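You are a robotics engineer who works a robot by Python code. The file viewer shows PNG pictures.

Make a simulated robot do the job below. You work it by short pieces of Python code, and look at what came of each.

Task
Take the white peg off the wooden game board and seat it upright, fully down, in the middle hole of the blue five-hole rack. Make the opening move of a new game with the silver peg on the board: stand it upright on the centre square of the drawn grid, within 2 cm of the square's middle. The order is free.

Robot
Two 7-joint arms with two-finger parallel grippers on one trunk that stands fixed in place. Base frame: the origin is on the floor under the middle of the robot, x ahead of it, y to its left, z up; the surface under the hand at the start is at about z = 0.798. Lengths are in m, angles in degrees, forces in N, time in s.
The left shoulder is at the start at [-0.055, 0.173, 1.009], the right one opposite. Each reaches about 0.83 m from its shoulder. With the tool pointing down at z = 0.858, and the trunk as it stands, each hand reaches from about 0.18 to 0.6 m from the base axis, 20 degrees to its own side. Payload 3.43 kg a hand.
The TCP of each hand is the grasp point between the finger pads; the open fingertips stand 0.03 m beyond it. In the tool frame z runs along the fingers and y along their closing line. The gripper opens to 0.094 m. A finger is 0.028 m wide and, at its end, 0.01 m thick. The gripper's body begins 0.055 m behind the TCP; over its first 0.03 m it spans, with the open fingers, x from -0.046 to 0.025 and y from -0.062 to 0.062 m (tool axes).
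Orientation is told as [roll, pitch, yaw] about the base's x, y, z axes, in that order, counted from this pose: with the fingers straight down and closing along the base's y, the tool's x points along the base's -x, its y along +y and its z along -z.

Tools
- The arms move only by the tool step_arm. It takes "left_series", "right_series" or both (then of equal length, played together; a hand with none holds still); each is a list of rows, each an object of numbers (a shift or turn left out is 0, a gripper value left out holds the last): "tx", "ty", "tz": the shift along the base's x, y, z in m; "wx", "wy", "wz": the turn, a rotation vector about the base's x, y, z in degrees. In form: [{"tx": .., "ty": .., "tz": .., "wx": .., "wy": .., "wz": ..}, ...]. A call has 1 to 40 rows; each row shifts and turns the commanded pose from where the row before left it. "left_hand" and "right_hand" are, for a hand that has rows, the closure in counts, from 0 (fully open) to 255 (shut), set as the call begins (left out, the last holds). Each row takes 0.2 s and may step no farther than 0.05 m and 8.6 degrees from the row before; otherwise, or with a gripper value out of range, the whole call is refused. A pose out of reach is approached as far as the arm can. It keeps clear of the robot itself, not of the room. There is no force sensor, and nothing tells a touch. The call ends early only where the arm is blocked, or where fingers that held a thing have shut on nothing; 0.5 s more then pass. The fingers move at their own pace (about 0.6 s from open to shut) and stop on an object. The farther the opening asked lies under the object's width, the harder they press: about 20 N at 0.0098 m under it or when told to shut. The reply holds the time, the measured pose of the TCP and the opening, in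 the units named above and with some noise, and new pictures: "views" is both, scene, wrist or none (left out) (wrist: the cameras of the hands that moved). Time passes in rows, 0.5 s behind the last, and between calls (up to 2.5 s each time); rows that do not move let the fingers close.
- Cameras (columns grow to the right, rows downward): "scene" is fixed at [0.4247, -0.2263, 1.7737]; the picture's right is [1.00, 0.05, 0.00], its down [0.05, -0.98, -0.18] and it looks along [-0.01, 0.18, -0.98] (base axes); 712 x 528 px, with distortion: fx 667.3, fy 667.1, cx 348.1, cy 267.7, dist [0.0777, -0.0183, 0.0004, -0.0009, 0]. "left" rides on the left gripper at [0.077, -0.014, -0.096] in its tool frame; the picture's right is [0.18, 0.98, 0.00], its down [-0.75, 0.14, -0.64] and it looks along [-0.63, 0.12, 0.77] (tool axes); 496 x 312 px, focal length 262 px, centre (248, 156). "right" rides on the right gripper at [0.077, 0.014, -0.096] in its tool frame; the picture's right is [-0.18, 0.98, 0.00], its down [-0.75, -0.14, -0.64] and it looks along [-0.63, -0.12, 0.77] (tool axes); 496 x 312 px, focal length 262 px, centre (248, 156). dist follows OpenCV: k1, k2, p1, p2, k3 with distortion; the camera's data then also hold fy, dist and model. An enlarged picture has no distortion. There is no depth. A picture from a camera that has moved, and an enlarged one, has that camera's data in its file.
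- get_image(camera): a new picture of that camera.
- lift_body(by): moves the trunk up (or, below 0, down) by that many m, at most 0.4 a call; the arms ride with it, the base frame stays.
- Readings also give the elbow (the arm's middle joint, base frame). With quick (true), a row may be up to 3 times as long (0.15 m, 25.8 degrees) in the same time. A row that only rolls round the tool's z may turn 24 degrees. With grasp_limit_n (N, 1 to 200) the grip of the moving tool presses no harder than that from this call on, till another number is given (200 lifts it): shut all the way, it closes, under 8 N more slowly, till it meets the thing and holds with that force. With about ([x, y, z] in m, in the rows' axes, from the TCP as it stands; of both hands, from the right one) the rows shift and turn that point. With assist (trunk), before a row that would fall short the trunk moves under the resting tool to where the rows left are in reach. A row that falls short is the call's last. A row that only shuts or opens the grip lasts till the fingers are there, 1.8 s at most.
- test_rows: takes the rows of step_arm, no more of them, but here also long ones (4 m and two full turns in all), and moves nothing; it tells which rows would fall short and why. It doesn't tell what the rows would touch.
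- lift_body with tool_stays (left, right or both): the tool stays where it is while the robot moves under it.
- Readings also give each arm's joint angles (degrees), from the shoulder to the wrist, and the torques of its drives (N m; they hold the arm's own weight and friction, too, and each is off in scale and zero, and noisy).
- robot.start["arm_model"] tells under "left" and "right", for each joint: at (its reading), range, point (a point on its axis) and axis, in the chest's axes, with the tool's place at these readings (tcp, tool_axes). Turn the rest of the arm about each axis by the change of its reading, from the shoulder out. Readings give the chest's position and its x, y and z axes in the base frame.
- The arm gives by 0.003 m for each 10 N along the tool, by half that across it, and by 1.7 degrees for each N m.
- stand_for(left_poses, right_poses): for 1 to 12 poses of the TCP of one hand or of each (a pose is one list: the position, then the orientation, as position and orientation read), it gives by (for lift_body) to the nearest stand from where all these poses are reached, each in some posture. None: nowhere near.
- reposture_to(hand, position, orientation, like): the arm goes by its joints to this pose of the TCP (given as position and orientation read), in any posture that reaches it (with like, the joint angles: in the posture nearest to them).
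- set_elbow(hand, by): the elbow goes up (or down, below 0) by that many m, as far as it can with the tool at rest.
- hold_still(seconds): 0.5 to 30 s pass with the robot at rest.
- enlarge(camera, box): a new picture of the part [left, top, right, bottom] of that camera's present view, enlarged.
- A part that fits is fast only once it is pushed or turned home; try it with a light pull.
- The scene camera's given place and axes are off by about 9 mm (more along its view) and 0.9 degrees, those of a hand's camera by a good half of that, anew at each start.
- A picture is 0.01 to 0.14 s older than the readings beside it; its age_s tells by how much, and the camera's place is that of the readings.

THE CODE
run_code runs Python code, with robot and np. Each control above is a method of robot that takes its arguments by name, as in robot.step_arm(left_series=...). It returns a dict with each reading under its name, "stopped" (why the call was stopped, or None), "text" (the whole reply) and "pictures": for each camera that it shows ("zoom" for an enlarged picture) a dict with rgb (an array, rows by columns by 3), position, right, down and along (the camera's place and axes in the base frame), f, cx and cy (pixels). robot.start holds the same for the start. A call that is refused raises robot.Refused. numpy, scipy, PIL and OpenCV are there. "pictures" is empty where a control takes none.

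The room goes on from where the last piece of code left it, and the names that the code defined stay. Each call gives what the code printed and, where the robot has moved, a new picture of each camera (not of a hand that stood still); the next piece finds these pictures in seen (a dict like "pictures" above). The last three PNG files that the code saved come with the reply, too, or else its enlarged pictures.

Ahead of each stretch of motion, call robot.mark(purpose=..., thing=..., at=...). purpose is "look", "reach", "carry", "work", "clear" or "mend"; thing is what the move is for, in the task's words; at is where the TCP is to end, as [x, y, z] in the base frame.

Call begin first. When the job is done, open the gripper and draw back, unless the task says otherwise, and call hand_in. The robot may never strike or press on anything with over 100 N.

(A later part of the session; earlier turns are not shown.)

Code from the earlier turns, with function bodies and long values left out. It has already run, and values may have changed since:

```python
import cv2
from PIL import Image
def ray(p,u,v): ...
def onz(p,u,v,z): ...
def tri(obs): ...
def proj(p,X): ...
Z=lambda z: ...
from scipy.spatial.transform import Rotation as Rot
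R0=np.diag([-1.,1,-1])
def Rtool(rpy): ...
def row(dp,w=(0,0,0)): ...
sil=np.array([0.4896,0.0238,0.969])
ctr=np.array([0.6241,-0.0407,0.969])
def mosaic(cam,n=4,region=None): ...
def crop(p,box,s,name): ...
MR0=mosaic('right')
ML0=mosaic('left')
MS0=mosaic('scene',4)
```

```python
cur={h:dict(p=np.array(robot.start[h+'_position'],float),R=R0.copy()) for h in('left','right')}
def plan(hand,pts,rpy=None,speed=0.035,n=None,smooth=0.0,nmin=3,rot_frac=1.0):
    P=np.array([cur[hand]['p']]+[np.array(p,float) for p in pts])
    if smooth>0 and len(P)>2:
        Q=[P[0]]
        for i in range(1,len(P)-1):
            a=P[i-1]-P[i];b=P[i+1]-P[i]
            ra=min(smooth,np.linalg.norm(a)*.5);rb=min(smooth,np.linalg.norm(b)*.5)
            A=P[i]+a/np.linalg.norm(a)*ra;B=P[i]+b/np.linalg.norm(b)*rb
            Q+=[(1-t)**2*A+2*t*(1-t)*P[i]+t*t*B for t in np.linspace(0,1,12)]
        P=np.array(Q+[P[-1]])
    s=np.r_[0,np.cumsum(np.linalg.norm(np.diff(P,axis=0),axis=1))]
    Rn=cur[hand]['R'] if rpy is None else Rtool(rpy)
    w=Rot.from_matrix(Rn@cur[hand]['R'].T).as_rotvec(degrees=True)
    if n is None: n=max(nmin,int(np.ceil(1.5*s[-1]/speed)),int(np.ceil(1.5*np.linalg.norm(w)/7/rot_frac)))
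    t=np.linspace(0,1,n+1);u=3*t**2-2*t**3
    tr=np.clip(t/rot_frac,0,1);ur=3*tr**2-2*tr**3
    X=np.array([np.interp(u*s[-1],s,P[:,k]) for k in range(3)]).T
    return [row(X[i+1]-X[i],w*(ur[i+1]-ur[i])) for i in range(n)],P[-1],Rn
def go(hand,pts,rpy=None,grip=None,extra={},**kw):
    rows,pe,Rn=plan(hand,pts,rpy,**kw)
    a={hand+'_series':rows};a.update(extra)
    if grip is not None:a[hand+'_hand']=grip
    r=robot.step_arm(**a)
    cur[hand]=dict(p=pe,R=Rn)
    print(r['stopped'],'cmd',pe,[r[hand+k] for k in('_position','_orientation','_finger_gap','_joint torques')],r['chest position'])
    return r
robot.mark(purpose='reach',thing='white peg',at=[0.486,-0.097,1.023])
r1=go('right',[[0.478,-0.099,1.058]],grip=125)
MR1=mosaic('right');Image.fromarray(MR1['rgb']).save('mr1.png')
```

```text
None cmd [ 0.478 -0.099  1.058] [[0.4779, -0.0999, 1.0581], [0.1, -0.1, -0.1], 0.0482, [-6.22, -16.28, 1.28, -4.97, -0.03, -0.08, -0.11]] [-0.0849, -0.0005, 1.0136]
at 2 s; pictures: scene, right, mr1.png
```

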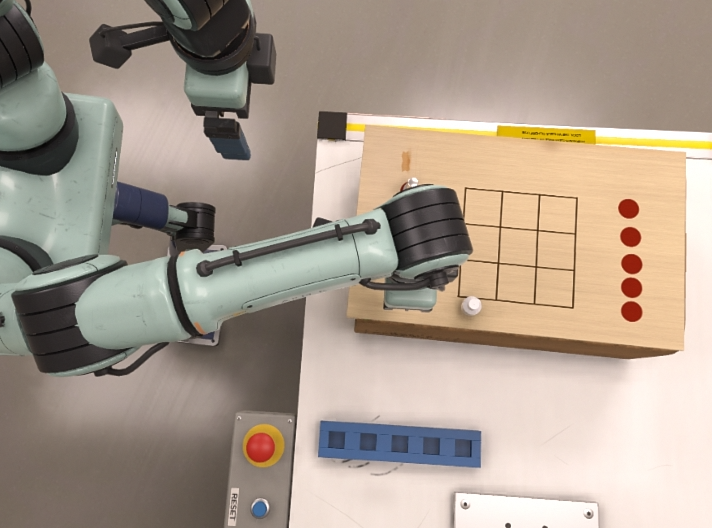

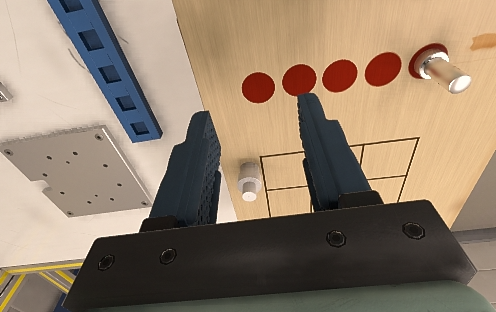

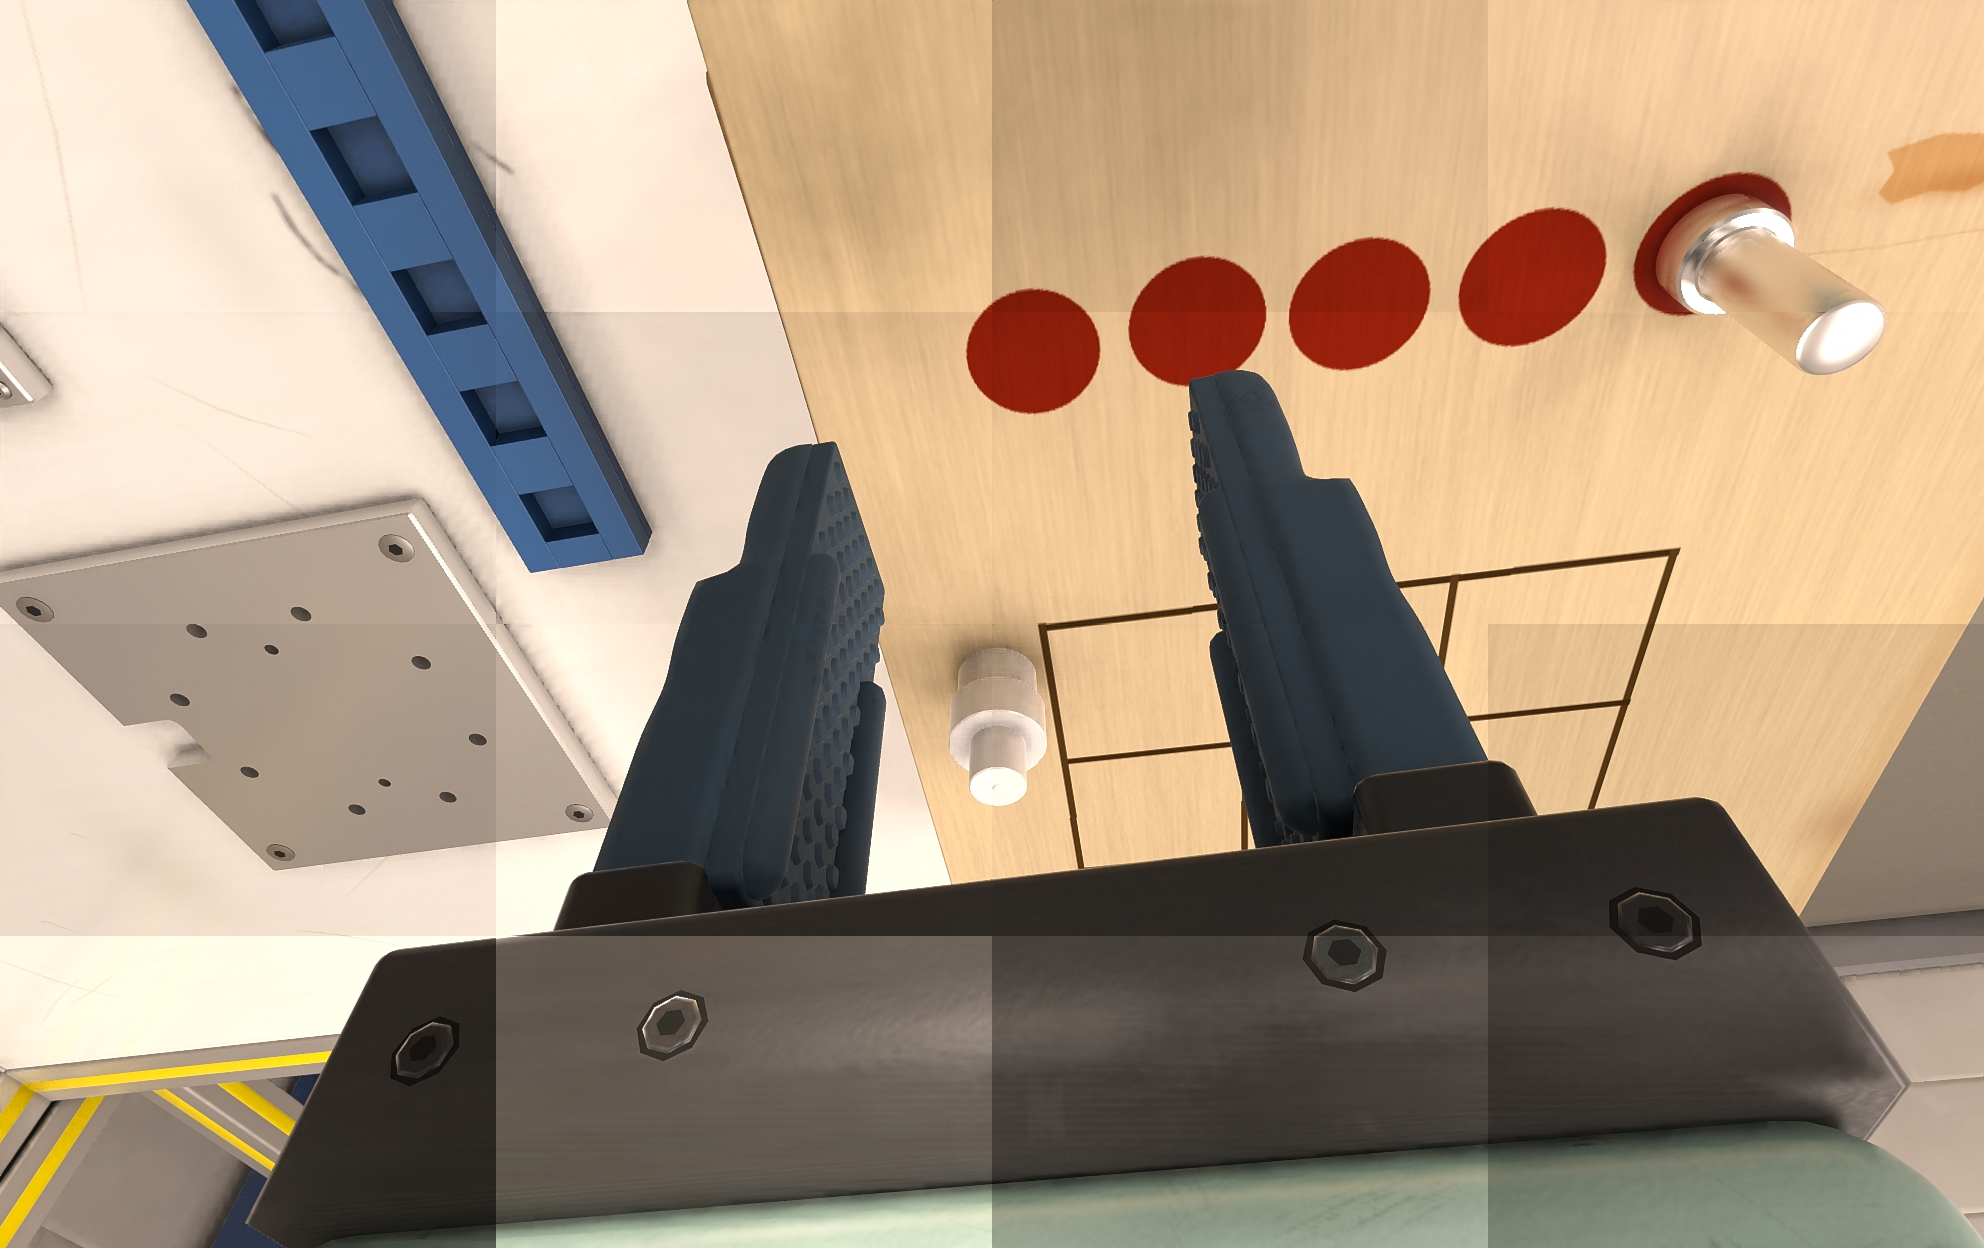

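```python
c1=robot.enlarge(camera='scene',box=[441,283,501,327])
c2=robot.enlarge(camera='right',box=[209,156,289,206])
c3=robot.enlarge(camera='left',box=[60,110,200,210])
for z in (c1,c2,c3):
    print({a:(b if a!='rgb' else b.shape) for a,b in z['pictures']['zoom'].items()})
```

```text
{'position': array([ 0.4247, -0.2263,  1.7737]), 'right': array([0.9986, 0.0531, 0.    ]), 'down': array([ 0.0522, -0.982 , -0.1816]), 'along': array([-0.0096,  0.1813, -0.9834]), 'f': 7958.8, 'cx': -1105.9, 'cy': -181.1, 'age_s': 0.034, 'rgb': (526, 712, 3)}
{'position': array([ 0.4017, -0.0861,  1.1532]), 'right': array([ 0.1841,  0.983 , -0.0001]), 'down': array([ 0.7522, -0.1408,  0.6437]), 'along': array([ 0.6327, -0.1186, -0.7652]), 'f': 1626.6, 'cx': 241.8, 'cy': 1.0, 'age_s': 0.042, 'rgb': (312, 496, 3)}
{'position': array([0.2152, 0.0399, 1.2603]), 'right': array([-0.1841,  0.9829, -0.0007]), 'down': array([0.7526, 0.1414, 0.6432]), 'along': array([ 0.6323,  0.1178, -0.7657]), 'f': 818.6, 'cx': 616.2, 'cy': 143.5, 'age_s': 0.031, 'rgb': (312, 496, 3)}
at 2 s; pictures: 136_zoom.png, 137_zoom.png, 138_zoom.png
```

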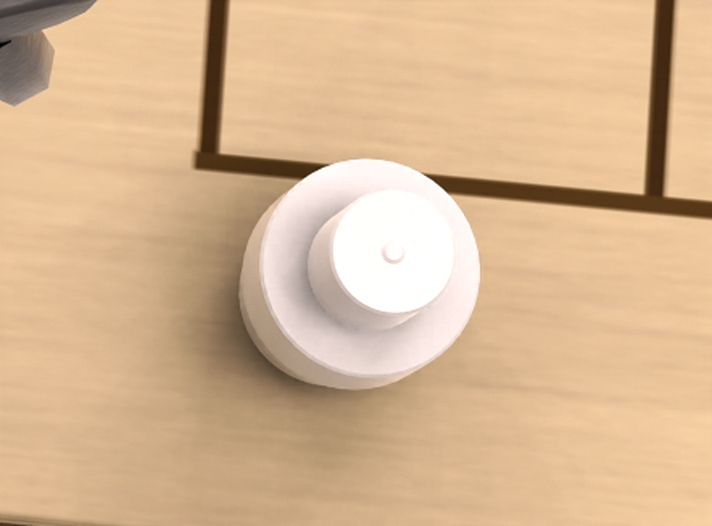

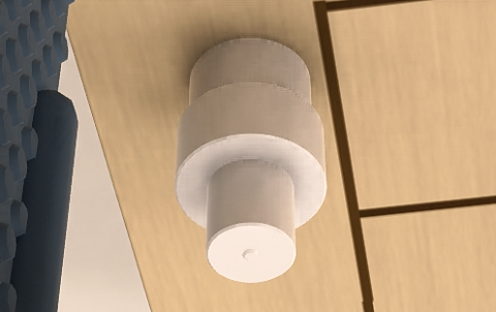

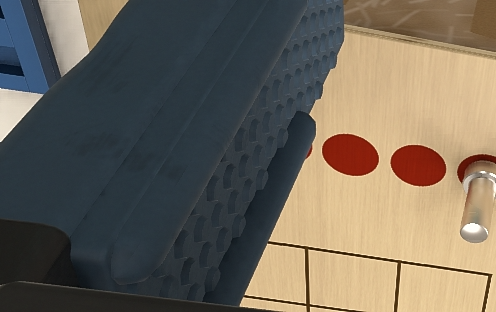

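```python
crop(MS0,(1240,1620,2440,2112),1.5,'s_a.png')
crop(MS0,(1360,480,2400,1400),1.5,'s_b.png')
print(tri([(Z(c1),393,252),(Z(c2),251,254)]))
```

```text
(array([ 0.5655, -0.1178,  1.007 ]), [0.0023, 0.0023])
at 2 s; pictures: s_a.png, s_b.png
```

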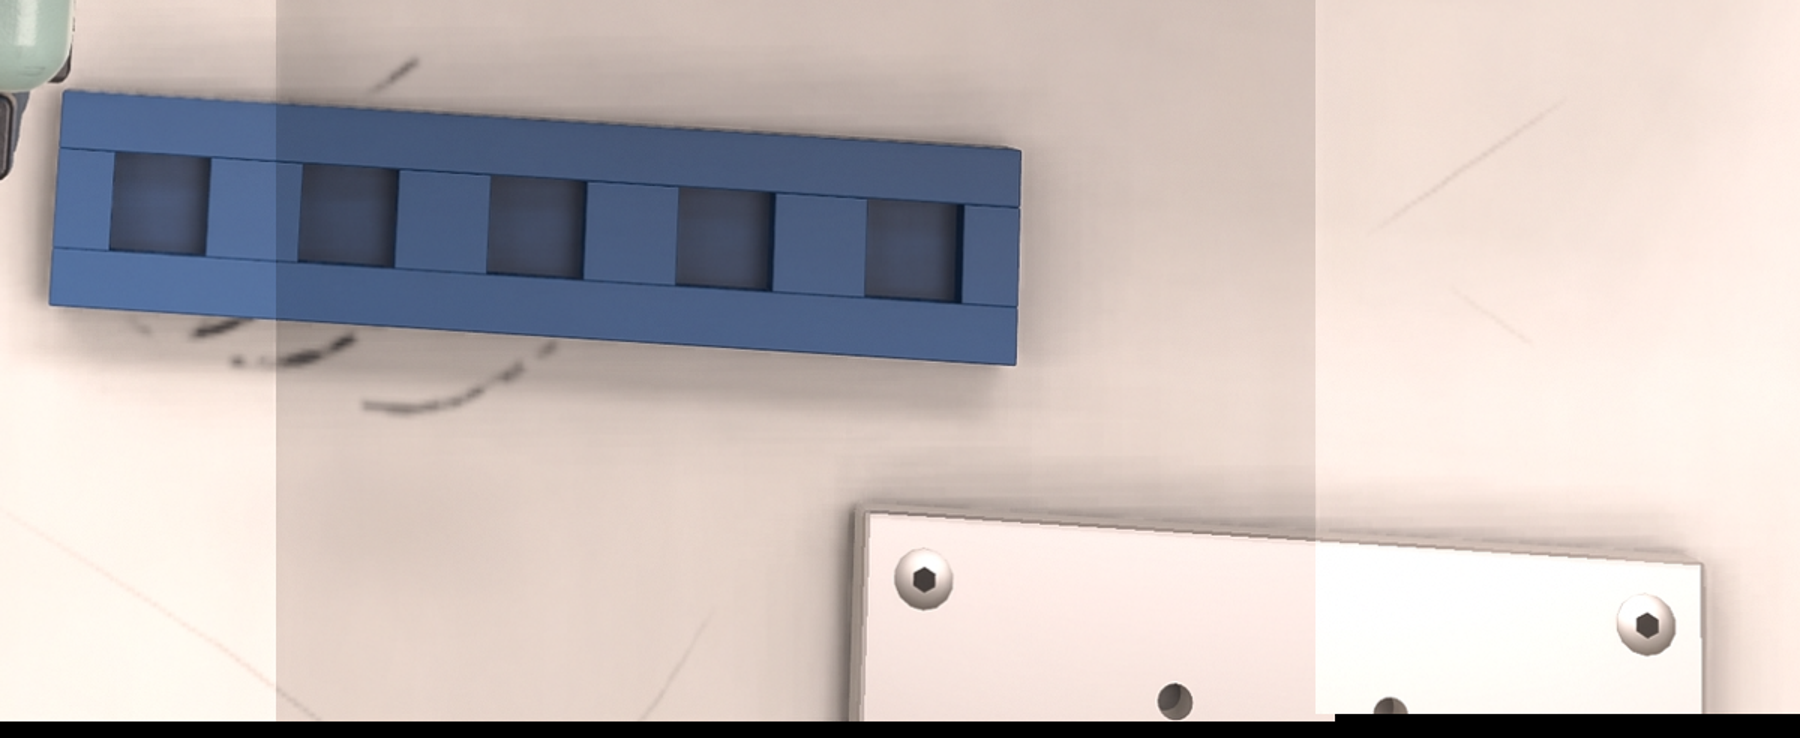

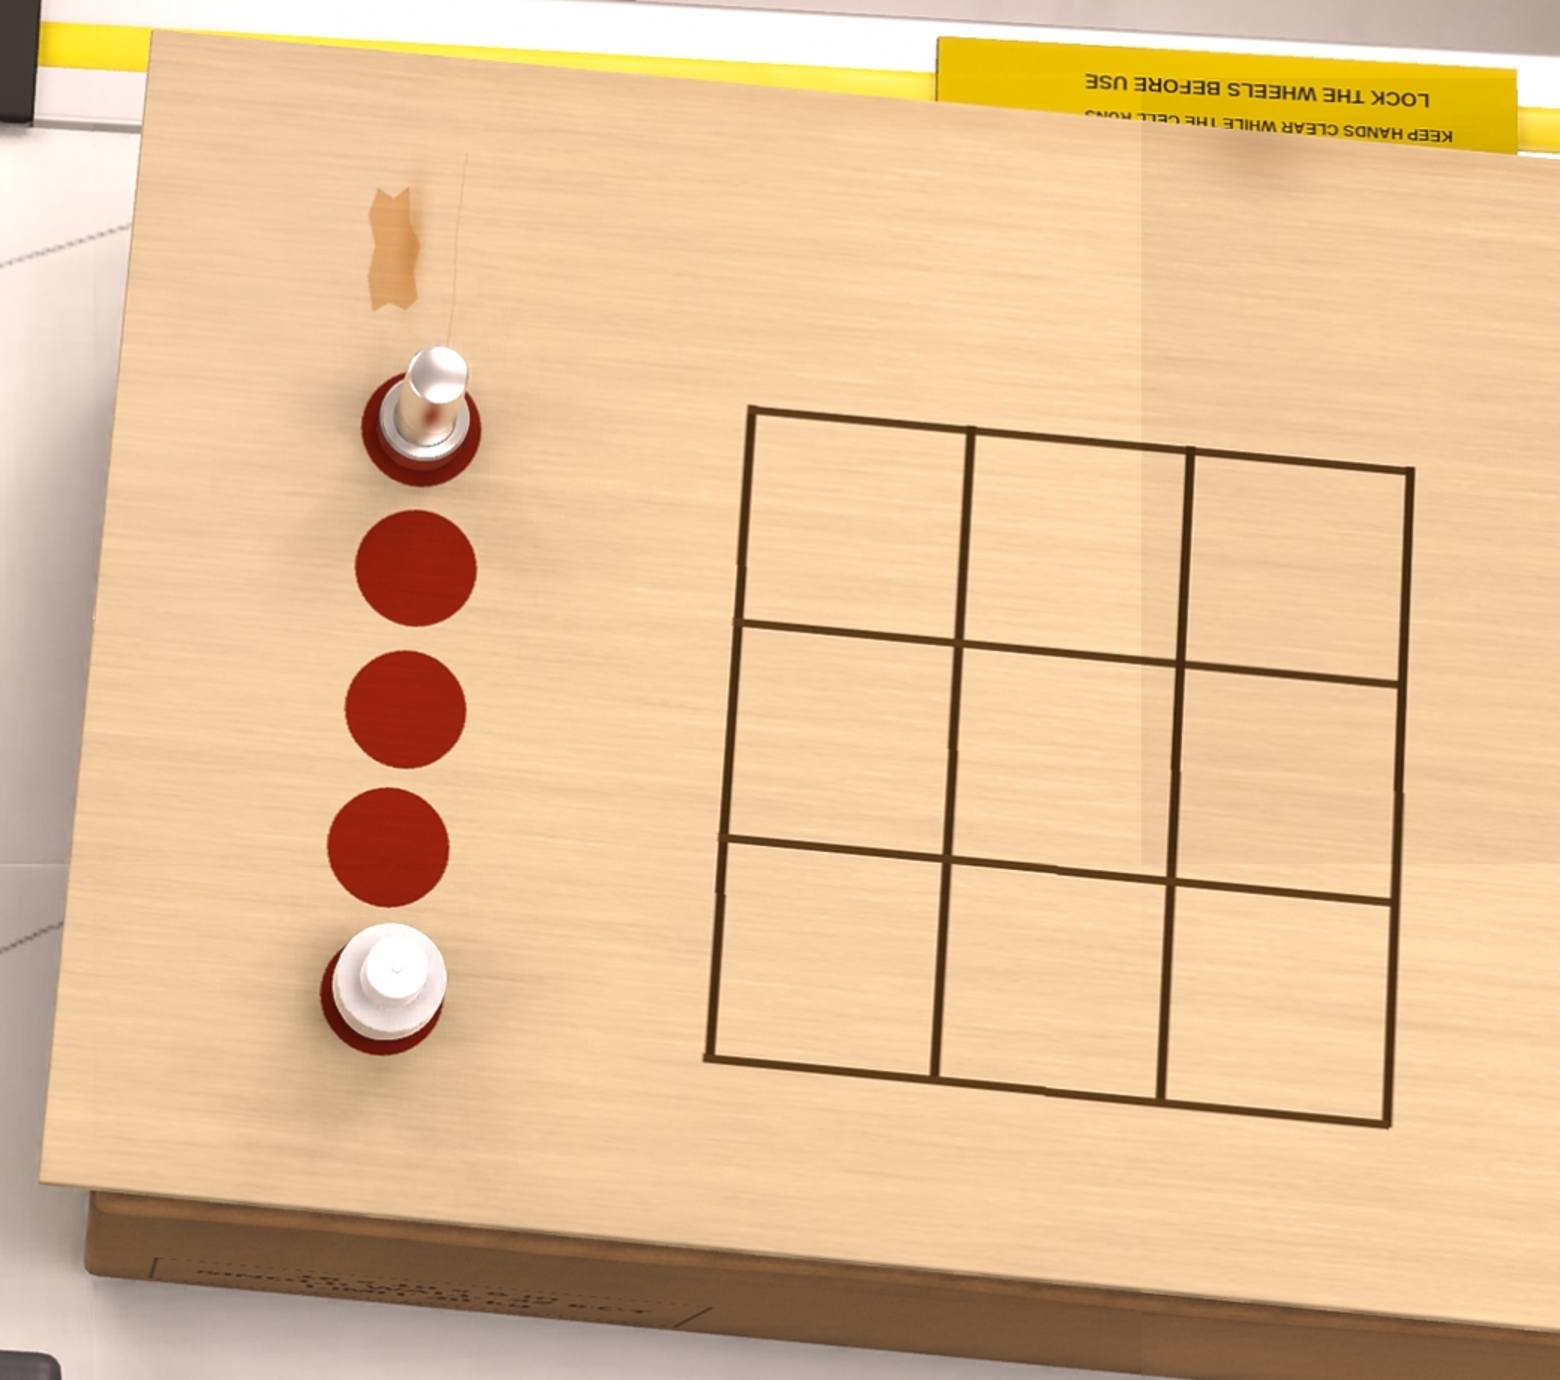

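```python
from scipy.optimize import least_squares
sa=lambda u,v:(1240+u/1.5,1620+v/1.5);sb=lambda u,v:(1360+u/1.5,480+v/1.5)
views={'S':('scene',MS0),'R0':('right',MR0),'R1':('right',MR1),'L0':('left',ML0)}
def tomos(p,M,u,v): return (M['cx']+(u-p['cx'])*M['f']/p['f'],M['cy']+(v-p['cy'])*M['f']/p['f'])
OBS={
'S':{'c2':sb(416,568),'c3':sb(405.5,709.5),'c4':sb(388.5,847),'g00':sb(752,410),'g01':sb(738.5,623),'g02':sb(724,838),'g03':sb(710,1058),'g10':sb(971,431),'g11':sb(959,643),'g12':sb(947,859),'g13':sb(935,1080),'g21':sb(1181,664),'g22':sb(1171,881),
 'bc':sb(39,1183),'m_a':sa(491,175),'m_b':sa(587.5,181),'m_c':sa(584,279.5),'m_d':sa(487,273),'e_b':sa(964,205),'e_c':sa(962,303),'e_d':sa(864,297),'f_a':sa(116,151),'f_c':sa(206,256),'f_d':sa(109,250),'rk_c':sa(1016,365),'rk_d':sa(49,304),'s1':sa(924,579),'s2':sa(1647,625),'h1':sa(1175,701),
 'wtop':tomos(Z(c1),MS0,392,251.5),'stop':sb(438,375)},
'R0':{'c2':(1781.5,445),'c3':(1667,460.5),'g00':(1850,613),'g10':(1799,716),'g13':(1393,757),'bc':(1294,290),'m_a':(875,373),'m_b':(887,420),'m_c':(838.5,428),'m_d':(822,382),'e_b':(931,578),'e_c':(888,585),'e_d':(874,544),'f_a':(811,160),'f_c':(771,232),'f_d':(752,171),'rk_c':(869,606),'rk_d':(707,144),'s1':(763,588),'s2':(457,637),'h1':(757.5,678),'s3':(855,802)},
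'R1':{'c2':(1532.5,278),'c3':(1359.5,305),'c4':(1197.5,322.5),'g00':(1675,552),'g01':(1455,579),'g03':(1043,628),'g10':(1627,703),'g13':(1066,761),'m_a':(377,116),'m_b':(418,194),'m_c':(355,206),'m_d':(309,130),'e_b':(599,534),'e_c':(549,542),'e_d':(519,493),'rk_c':(531,572),'s1':(396,549),'s2':(34,610),'h1':(421,662),'s3':(579,813),'wtop':tomos(Z(c2),MR1,251.5,253),'stop':(1841,337)},
'L0':{'c2':(738,652),'c3':(651,638),'g00':(831,793),'g01':(714,776),'g02':(595,758),'g10':(817,861),'g11':(709,847),'g12':(597,831),'m_a':(164,331),'m_b':(179,381),'m_c':(130,375),'m_d':(110,325),'f_a':(92,121),'f_d':(28,112),'f_c':(51,174),'rk_c':(165,547),'s1':(50,498),'h1':(45.5,582),'bc':(297,415),'stop':(810,738)}}
# finger corners: cam, gap, side(y sign), xsign, pixel
FING=[('right',0.094,-1,1,(681,469)),('right',0.094,-1,-1,(745,612)),('right',0.094,1,1,(1364,349)),('right',0.094,1,-1,(1358,525)),
('right',0.048,-1,1,(833,442)),('right',0.048,-1,-1,(885,592)),('right',0.048,1,1,(1189,380)),
('left',0.094,-1,1,(636,301)),('left',0.094,-1,-1,(643,490)),('left',0.094,1,1,(1393,433)),('left',0.094,1,-1,(1312,595))]
def nomcam(c):
    s=1 if c=='right' else -1
    return dict(position=np.array([0.0768,0.014*s,-0.096]),right=np.array([-0.1845*s,0.9828,0]),down=np.array([-0.7528,-0.1413*s,-0.6428]),along=np.array([-0.6318,-0.1186*s,0.766]),f=MR0['f'],cx=992.,cy=624.)
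def corr(p,e):
    Rm=np.array([p['right'],p['down'],p['along']]).T
    Rn=Rm@Rot.from_rotvec(e[3:]).as_matrix();q=dict(p)
    q.update(position=p['position']+Rm@e[:3],right=Rn[:,0],down=Rn[:,1],along=Rn[:,2]);return q
def BA(verbose=True):
    global E,LM,VE
    names=sorted({k for v in OBS.values() for k in v})
    board=[k for k in names if k[0] in 'cg']
    names=[k for k in names if sum(k in v for v in OBS.values())>1 or k in board]
    L0=[]
    for k in names:
        o=[(views[v][1],*OBS[v][k]) for v in OBS if k in OBS[v]]
        L0.append(tri(o)[0] if len(o)>1 else onz(*o[0],0.969))
    vs=list(OBS);cams=['scene','right','left']
    def un(x):
        return dict(zip(cams,x[:18].reshape(3,6))),x[18:22],dict(zip(vs,x[22:22+6*len(vs)].reshape(-1,6))),dict(zip(names,x[22+6*len(vs):].reshape(-1,3)))
    def res(x,show=False):
        E,fg,VE,L=un(x);r=[]
        for v in vs:
            c,p=views[v];q=corr(corr(p,VE[v]),E[c])
            for k,uv in OBS[v].items():
                if k in L:
                    d=proj(q,L[k])-uv;r+=list(d/1.0)
                    if show and np.linalg.norm(d)>2.2:print('res',v,k,d)
            r+=list(VE[v]/np.r_[[0.0004]*3,[0.0008]*3])
        for c,g,sy,sx,uv in FING:
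            d=proj(corr(nomcam(c),E[c]),[sx*fg[0],sy*(g/2+fg[1]),fg[2]])-uv;r+=list(d/2.5)
            if show:print('fing',c,d)
        r+=[(fg[0]-.013)/.002,fg[1]/.001,(fg[2]-.03)/.0007]
        for c in cams:r+=list(E[c]/(np.r_[[.009]*3,[.012]*3]*(1 if c=='scene' else .5)))
        r+=[(L[k][2]-fg[3])/.0002 for k in board]
        return np.array(r)
    x0=np.r_[np.zeros(18),.013,0,.03,.969,np.zeros(6*len(vs)),np.ravel(L0)]
    s=least_squares(res,x0,x_scale=1e-3,loss='soft_l1',f_scale=2)
    E,fg,VE,LM=un(s.x)
    if verbose:
        res(s.x,True);print('cost',s.cost,'fg',fg);print(E);print(VE)
        for k in LM:print(k,LM[k])
    return fg
fg=BA()
```

```text
res S g13 [ 0.1093 -3.082 ]
res S m_a [-5.7809 -0.3639]
res S m_b [-3.3335 -0.151 ]
res S m_d [-3.5272 -0.1238]
res S e_c [ 2.8064 -0.8202]
res S s2 [-653.2849    3.6025]
res S wtop [ 0.7421 -2.6082]
res R0 m_a [-3.5614 -3.6057]
res R0 e_d [2.3465 0.5937]
res R0 s2 [193.3751  10.4941]
res R1 m_a [ 64.1824 132.8253]
res R1 m_b [ 59.0319 124.3479]
res R1 m_c [ 64.636  124.9924]
res R1 m_d [ 69.9451 134.8142]
res R1 e_b [-3.7776 -1.0779]
res R1 e_c [-5.3691 -0.6867]
res R1 e_d [-2.3425 -2.9376]
res R1 rk_c [-4.8408 -1.1293]
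res R1 s1 [-6.0506 -1.2189]
res R1 h1 [-4.6219 -0.5404]
res L0 m_c [-2.0862 -2.4683]
res L0 f_a [0.4546 3.447 ]
fing right [-1.888   0.5717]
fing right [-0.1532  2.04  ]
fing right [0.6924 0.7317]
fing right [ 0.4242 -6.3116]
fing right [1.6571 0.3823]
fing right [0.0197 0.2568]
fing right [-0.5763  0.5436]
fing left [ 0.9583 -2.0316]
fing left [-0.0885  0.8733]
fing left [-1.0711 -0.1527]
fing left [-0.3469  0.8545]
cost 3366.0517588003577 fg [0.0137 0.0006 0.03   0.9696]
{'scene': array([-0.0062,  0.009 , -0.0237,  0.0091,  0.0033, -0.0038]), 'right': array([-0.0038, -0.0037, -0.0057, -0.0082, -0.0046,  0.0066]), 'left': array([-0.0019, -0.0001,  0.0083, -0.0017, -0.0047, -0.0047])}
{'S': array([-0.,  0., -0.,  0.,  0., -0.]), 'R0': array([-0.0001,  0.0003,  0.0003,  0.0006, -0.0002, -0.0004]), 'R1': array([ 0.    , -0.0005, -0.0003, -0.0007,  0.0001,  0.0007]), 'L0': array([ 0.0001,  0.0001, -0.    , -0.0001,  0.    , -0.0001])}
bc [ 0.4148 -0.1421  0.9694]
c2 [ 0.4877 -0.0066  0.9696]
c3 [ 0.4868 -0.0374  0.9697]
c4 [ 0.4846 -0.067   0.9697]
e_b [ 0.6012 -0.2879  0.8176]
e_c [ 0.6017 -0.3104  0.8166]
e_d [ 0.5785 -0.3108  0.8143]
f_a [ 0.3988 -0.2871  0.8188]
f_c [ 0.4218 -0.3099  0.8192]
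f_d [ 0.3986 -0.3098  0.8191]
g00 [0.5587 0.0329 0.9696]
g01 [ 0.557  -0.0143  0.9697]
g02 [ 0.5551 -0.0611  0.9697]
g03 [ 0.5534 -0.1076  0.9696]
g10 [0.606  0.0311 0.9696]
g11 [ 0.604  -0.0158  0.9697]
g12 [ 0.6021 -0.0629  0.9697]
g13 [ 0.6002 -0.1091  0.9697]
g21 [ 0.6512 -0.0177  0.9696]
g22 [ 0.6492 -0.0649  0.9696]
h1 [ 0.653  -0.3974  0.8141]
m_a [ 0.4861 -0.2875  0.8184]
m_b [ 0.5098 -0.2876  0.8193]
m_c [ 0.5107 -0.3101  0.8176]
m_d [ 0.4869 -0.31    0.8186]
rk_c [ 0.6138 -0.324   0.817 ]
rk_d [ 0.3857 -0.3224  0.8212]
s1 [ 0.5939 -0.3736  0.8148]
s2 [ 0.5189 -0.369   0.9429]
s3 [ 0.7668 -0.3756  0.8111]
stop [0.488  0.0245 1.0061]
wtop [ 0.5663 -0.121   1.0047]
at 2 s; pictures: none, as the robot has not moved
```

```python
OBS['S']['s3']=OBS['S'].pop('s2')
OBS['R1'].update(m_a=(452,259),m_b=(487,323),m_c=(427,335),m_d=(389,272),n_a=(377,116),n_b=(418,194),n_c=(355,206),n_d=(309,130))
OBS['S'].update(n_a=sa(303,163),n_b=sa(400,169),n_c=sa(395,267.5),n_d=sa(298,261.5))
FING=[f for f in FING if f[4]!=(1358,525)]
fg=BA()
```

```text
res R0 m_a [-2.7064  0.0797]
res L0 m_a [0.1518 3.6608]
res L0 m_c [-1.9358 -1.9205]
fing right [-0.6597 -0.0628]
fing right [0.0262 0.5604]
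fing right [0.0609 0.4356]
fing right [ 2.2908 -0.1453]
fing right [-0.0588 -1.196 ]
fing right [-0.4974  0.1199]
fing left [-0.3108 -0.3783]
fing left [-1.0284  1.3334]
fing left [-0.5155 -0.5063]
fing left [ 0.9853 -0.5666]
cost 50.069328051530334 fg [0.0135 0.0006 0.03   0.9686]
{'scene': array([-0.0059, -0.0004, -0.0221, -0.0022,  0.0032, -0.0061]), 'right': array([-0.0037, -0.0026, -0.006 , -0.002 , -0.0056,  0.0057]), 'left': array([-0.0023, -0.0002,  0.0085, -0.0018, -0.0024, -0.0012])}
{'S': array([-0., -0., -0., -0.,  0., -0.]), 'R0': array([-0.0002,  0.0005,  0.0004, -0.0005, -0.0001, -0.0005]), 'R1': array([ 0.    , -0.0005, -0.0005,  0.0004, -0.0001,  0.0006]), 'L0': array([ 0.0002,  0.    ,  0.0002, -0.0001,  0.0001,  0.0001])}
bc [ 0.4152 -0.1419  0.9676]
c2 [ 0.4877 -0.0061  0.9686]
c3 [ 0.4868 -0.037   0.9686]
c4 [ 0.4846 -0.0668  0.9686]
e_b [ 0.6026 -0.2895  0.813 ]
e_c [ 0.6032 -0.3121  0.8116]
e_d [ 0.5795 -0.3126  0.8106]
f_a [ 0.3994 -0.289   0.8122]
f_c [ 0.4228 -0.3119  0.813 ]
f_d [ 0.3994 -0.3119  0.8127]
g00 [0.5586 0.0333 0.9686]
g01 [ 0.557  -0.0139  0.9686]
g02 [ 0.5551 -0.0607  0.9686]
g03 [ 0.5535 -0.1075  0.9686]
g10 [0.6057 0.0314 0.9686]
g11 [ 0.6039 -0.0154  0.9686]
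g12 [ 0.6021 -0.0624  0.9686]
g13 [ 0.6003 -0.109   0.9686]
g21 [ 0.651  -0.0173  0.9686]
g22 [ 0.6492 -0.0643  0.9686]
h1 [ 0.6556 -0.4     0.8084]
m_a [ 0.4893 -0.2892  0.8124]
m_b [ 0.5124 -0.2892  0.8128]
m_c [ 0.5128 -0.3118  0.8119]
m_d [ 0.4895 -0.3121  0.8122]
n_a [ 0.4447 -0.289   0.8127]
n_b [ 0.468  -0.289   0.8131]
n_c [ 0.468  -0.312   0.8112]
n_d [ 0.4445 -0.3119  0.8124]
rk_c [ 0.6158 -0.3258  0.8118]
rk_d [ 0.3862 -0.3249  0.8141]
s1 [ 0.5959 -0.376   0.8092]
s2 [ 0.5963 -0.5473  0.8082]
s3 [ 0.7663 -0.3765  0.8084]
stop [0.4877 0.0248 1.0059]
wtop [ 0.5664 -0.1209  1.0041]
at 2 s; pictures: none, as the robot has not moved
```

```python
C2=corr(corr(Z(c2),VE['R1']),E['right'])
wp=np.array([0.5664,-0.1209])
def fitring(p,pts,xy):
    f=lambda x:[np.linalg.norm(onz(p,u,v,x[0])[:2]-xy)-x[1] for u,v in pts]
    s=least_squares(f,[0.98,0.01]);return s.x-[0.9686,0],np.abs(s.fun).max()
print('foot',fitring(C2,[(247,38),(205,54),(192,72),(295,52),(308,70)],wp))
print('collar bot',fitring(C2,[(249,81),(190,106),(311,104),(215,87),(285,87)],wp))
print('collar top',fitring(C2,[(251,133),(176,183),(327,182),(200,148),(303,147),(205,227),(298,226)],wp))
print('knob top',fitring(C2,[(251,222),(207,252),(296,252),(251,283)],wp))
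p0=cur['right']['p']
for p in (0,-5,-10,-15,-20):
    Rt=Rtool([0,p,0]);w=[0,p,0]
    g=np.r_[wp,0.9686+0.025]-Rt[:,2]*0.03;q=g+[0.501-wp[0],-0.3005-wp[1],0.802-0.9686]
    W=[p0,g+[-0.005,0,.03],g,g+[0,0,.025],np.r_[q[:2],g[2]+.02],q]
    print(p,robot.test_rows(right_series=[row(W[i+1]-W[i],w if i==0 else (0,0,0)) for i in range(5)])['text'])
```

```text
foot (array([0.0004, 0.0094]), np.float64(0.00011834600552250961))
collar bot (array([0.0115, 0.0108]), np.float64(0.00011664877099186108))
collar top (array([0.0228, 0.0111]), np.float64(0.00017303784680958514))
knob top (array([0.0355, 0.0064]), np.float64(0.00016621491611447554))
0 right hand would fall short: row 1, 2, 3, 4 (row 1: the arm is stretched; short by 0.051 m and 0.0 degrees; another posture of the arm reaches the last pose; with assist the robot looks for a place from which the rows are in reach)
-5 right hand would fall short: row 1, 2, 3, 4 (row 1: the arm is stretched; short by 0.036 m and 2.0 degrees; another posture of the arm reaches the last pose; with assist the robot looks for a place from which the rows are in reach)
-10 right hand would fall short: row 1, 3 (row 1: the arm is stretched; short by 0.009 m and 1.0 degrees; another posture of the arm reaches the last pose; with assist the robot looks for a place from which the rows are in reach)
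-15 every row is in reach
-20 every row is in reach
at 2 s; pictures: scene
```

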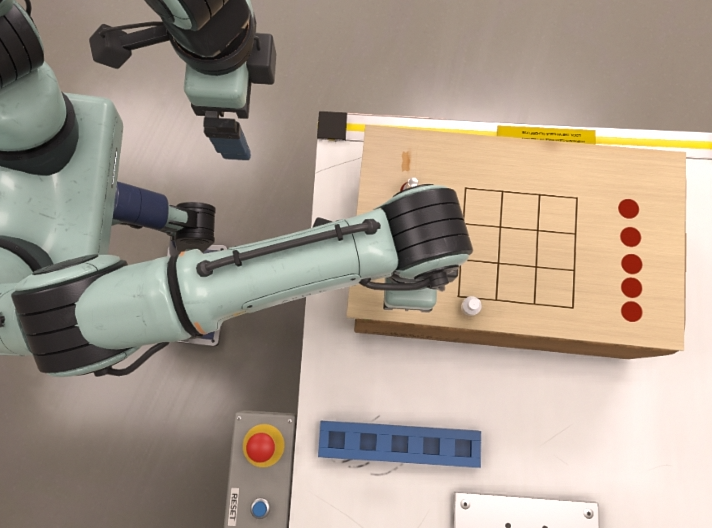

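```python
ZB=0.9686
Rw=Rtool([0,-18,0])
gw=np.r_[wp,ZB+0.0268]-Rw[:,2]*0.03-Rw[:,0]*0.001
pre=gw-Rw[:,2]*0.018
print(gw,pre)
rows,_,_=plan('right',[pre],[0,-18,0],speed=0.025)
print(robot.test_rows(right_series=rows)['text'])
robot.mark(purpose='reach',thing='white peg',at=gw.tolist())
r2=go('right',[pre],[0,-18,0],speed=0.025)
MR2=mosaic('right');Image.fromarray(MR2['rgb']).save('mr2.png')
```

```text
[ 0.5581 -0.1209  1.0242] [ 0.5525 -0.1209  1.0414]
every row is in reach
None cmd [ 0.5525 -0.1209  1.0414] [[0.5519, -0.122, 1.0414], [0.1, -17.9, 0.0], 0.0482, [-6.08, -17.14, 1.45, -5.59, -0.08, -0.48, -0.15]] [-0.085, -0.0005, 1.0136]
at 4 s; pictures: scene, right, mr2.png
```

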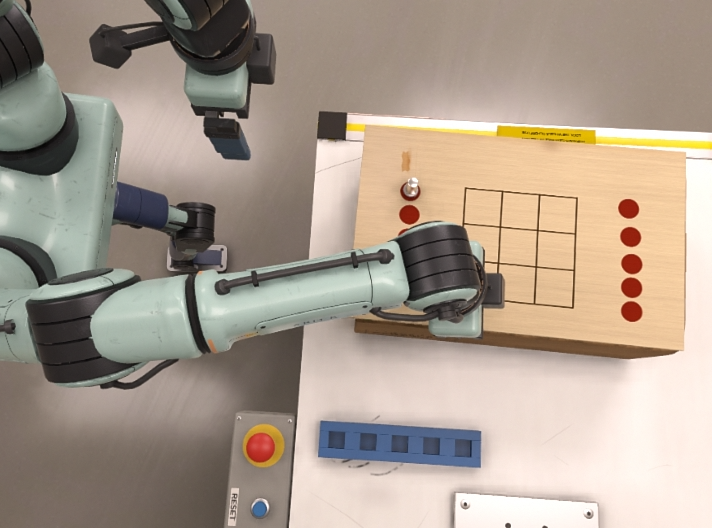

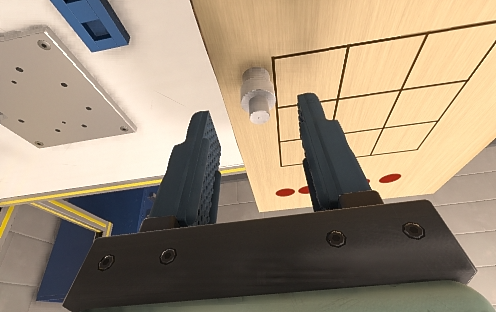

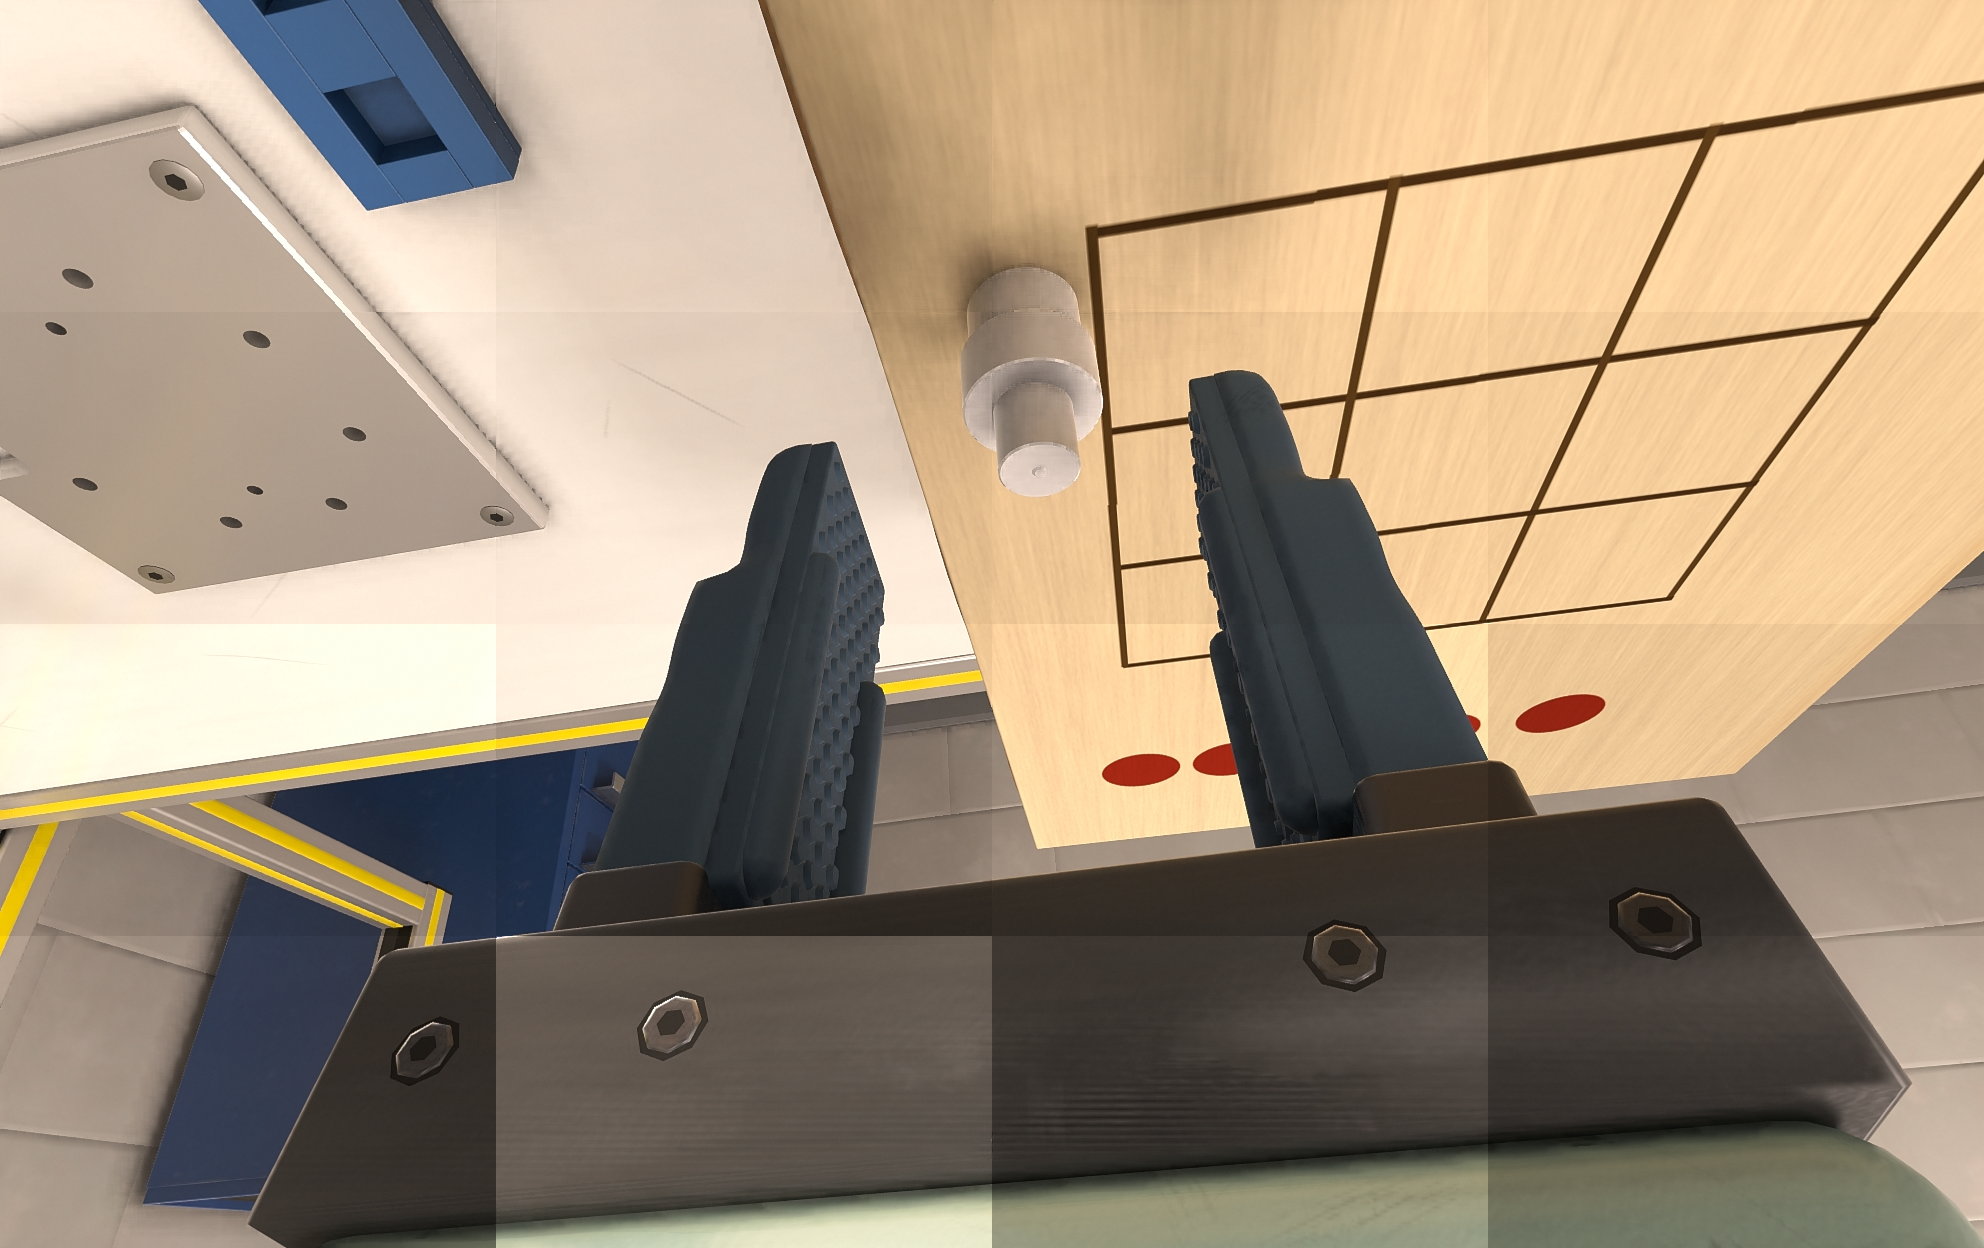

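```python
views['R2']=('right',MR2)
OBS['R2']={'g03':(1093,233),'g02':(1394,183),'g01':(1713,131),'g13':(1108,432),'g12':(1351,397),'g11':(1604,360),'g10':(1871,321),'g21':(1535,513),'e_b':(448,150),'e_c':(379,165),'e_d':(324,92),'rk_c':(367,210),'s1':(176,181),'s3':(497,516),'h1':(256.5,339),'wtop':(1039.5,469)}
fg=BA()
q=corr(nomcam('right'),E['right'])
W2=corr(corr(MR2,VE['R2']),E['right'])
def totool(Wc,X,c='right'):
    q=corr(nomcam(c),E[c]);d=X-Wc['position']
    return q['position']+sum(q[k]*(d@Wc[k]) for k in('right','down','along'))
t=totool(W2,LM['wtop']);print('peg top in tool',t,'base offs',Rw@t, 'planned',np.r_[wp,1.0041]-pre)
```

```text
res R0 m_a [-2.6593  0.079 ]
res L0 m_a [0.1613 3.694 ]
res L0 m_c [-1.9107 -1.895 ]
fing right [-0.5367  0.2736]
fing right [0.2327 0.7827]
fing right [-0.2807  0.2721]
fing right [1.9647 0.1382]
fing right [-0.2772 -1.0401]
fing right [-0.2315 -0.001 ]
fing left [-0.309  -0.0618]
fing left [-0.8017  1.6183]
fing left [-0.4774 -1.0264]
fing left [ 1.105  -1.0289]
cost 55.84168603914561 fg [0.0136 0.0008 0.03   0.9695]
{'scene': array([-0.0064,  0.0004, -0.0219, -0.001 ,  0.0035, -0.0054]), 'right': array([-0.0038, -0.0026, -0.0065, -0.0027, -0.0049,  0.0068]), 'left': array([-0.0023, -0.0003,  0.0081, -0.0027, -0.0026, -0.0002])}
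{'S': array([-0.,  0., -0., -0.,  0., -0.]), 'R0': array([-0.0003,  0.0004,  0.0004, -0.0002, -0.0003, -0.0004]), 'R1': array([-0.0001, -0.0004, -0.0007,  0.0006, -0.0005,  0.0007]), 'L0': array([ 0.0001,  0.0001,  0.0002, -0.0001,  0.    ,  0.0001]), 'R2': array([ 0.0002, -0.0001,  0.0001, -0.0003,  0.0007, -0.0002])}
bc [ 0.4148 -0.1418  0.9682]
c2 [ 0.4873 -0.0062  0.9695]
c3 [ 0.4864 -0.0371  0.9695]
c4 [ 0.4841 -0.0669  0.9695]
e_b [ 0.602  -0.2892  0.8135]
e_c [ 0.6021 -0.3118  0.813 ]
e_d [ 0.5789 -0.3122  0.812 ]
f_a [ 0.399  -0.2886  0.8131]
f_c [ 0.4223 -0.3115  0.8139]
f_d [ 0.3989 -0.3115  0.8135]
g00 [0.5582 0.033  0.9695]
g01 [ 0.5565 -0.0141  0.9696]
g02 [ 0.5547 -0.0608  0.9695]
g03 [ 0.553  -0.1075  0.9695]
g10 [0.6052 0.0311 0.9695]
g11 [ 0.6034 -0.0159  0.9695]
g12 [ 0.6016 -0.0626  0.9695]
g13 [ 0.5997 -0.1093  0.9695]
g21 [ 0.6504 -0.0173  0.9695]
g22 [ 0.6486 -0.0645  0.9695]
h1 [ 0.6546 -0.3996  0.8094]
m_a [ 0.4888 -0.2888  0.8133]
m_b [ 0.5118 -0.2888  0.8138]
m_c [ 0.5122 -0.3114  0.8129]
m_d [ 0.4889 -0.3117  0.8131]
n_a [ 0.4442 -0.2886  0.8136]
n_b [ 0.4675 -0.2886  0.814 ]
n_c [ 0.4674 -0.3115  0.8122]
n_d [ 0.444  -0.3115  0.8133]
rk_c [ 0.6149 -0.3255  0.813 ]
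rk_d [ 0.3857 -0.3244  0.8151]
s1 [ 0.595  -0.3756  0.8102]
s2 [ 0.5954 -0.5465  0.809 ]
s3 [ 0.7652 -0.3762  0.8094]
stop [0.4874 0.0246 1.0068]
wtop [ 0.5658 -0.121   1.0049]
peg top in tool [-0.0013  0.0022  0.0382] base offs [ 0.0131  0.0022 -0.0359] planned [ 0.0139  0.     -0.0373]
at 4 s; pictures: none, as the robot has not moved
```

```python
gw=cur['right']['p']+[0.0048,0.0022,-0.0158]
robot.mark(purpose='reach',thing='white peg',at=gw.tolist())
r3=go('right',[gw],grip=175,n=3)
r4=robot.step_arm(right_series=[{}],right_hand=255)
print(r4['text'])
MR3=mosaic('right',region=[130,0,370,230]);crop(MR3,(600,100,1450,800),1.5,'mr3.png')
```

```text
None cmd [ 0.5573 -0.1187  1.0256] [[0.5571, -0.1193, 1.0253], [0.1, -17.9, 0.0], 0.029, [-6.05, -17.7, 1.2, -5.37, -0.12, -0.45, -0.1]] [-0.085, -0.0005, 1.0136]
time_s: 5.4
left_position: [0.2919, 0.0554, 1.1636]
left_orientation: [0.0, 0.0, 0.0]
left_finger_gap: 0.0939
left_joint angles: [-38.8, 9.3, 1.7, 82.4, -20.7, 95.0, 38.4]
left_joint torques: [-2.82, -7.47, 3.56, -5.97, 0.06, 0.06, 0.1]
left_elbow: [0.0547, 0.2318, 1.3101]
right_position: [0.557, -0.1194, 1.0252]
right_orientation: [0.0, -17.9, -0.1]
right_finger_gap: 0.0115
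right_joint angles: [-16.7, 40.7, -1.3, 50.6, -25.5, 69.2, 16.3]
right_joint torques: [-6.56, -17.05, 1.28, -5.48, -0.08, -0.36, -0.12]
right_elbow: [0.2026, -0.1876, 1.2082]
right joints allow a turn about the tool's z of: [170.0, -200.0]
trunk travel left (down, up): [-0.285, 0.05]
chest position: [-0.0849, -0.0005, 1.0136]
chest axes: [[0.9904, 0.0, -0.1385], [0.0, 1.0, 0.0], [0.1385, 0.0, 0.9904]]
at 5 s; pictures: scene, right, mr3.png
```

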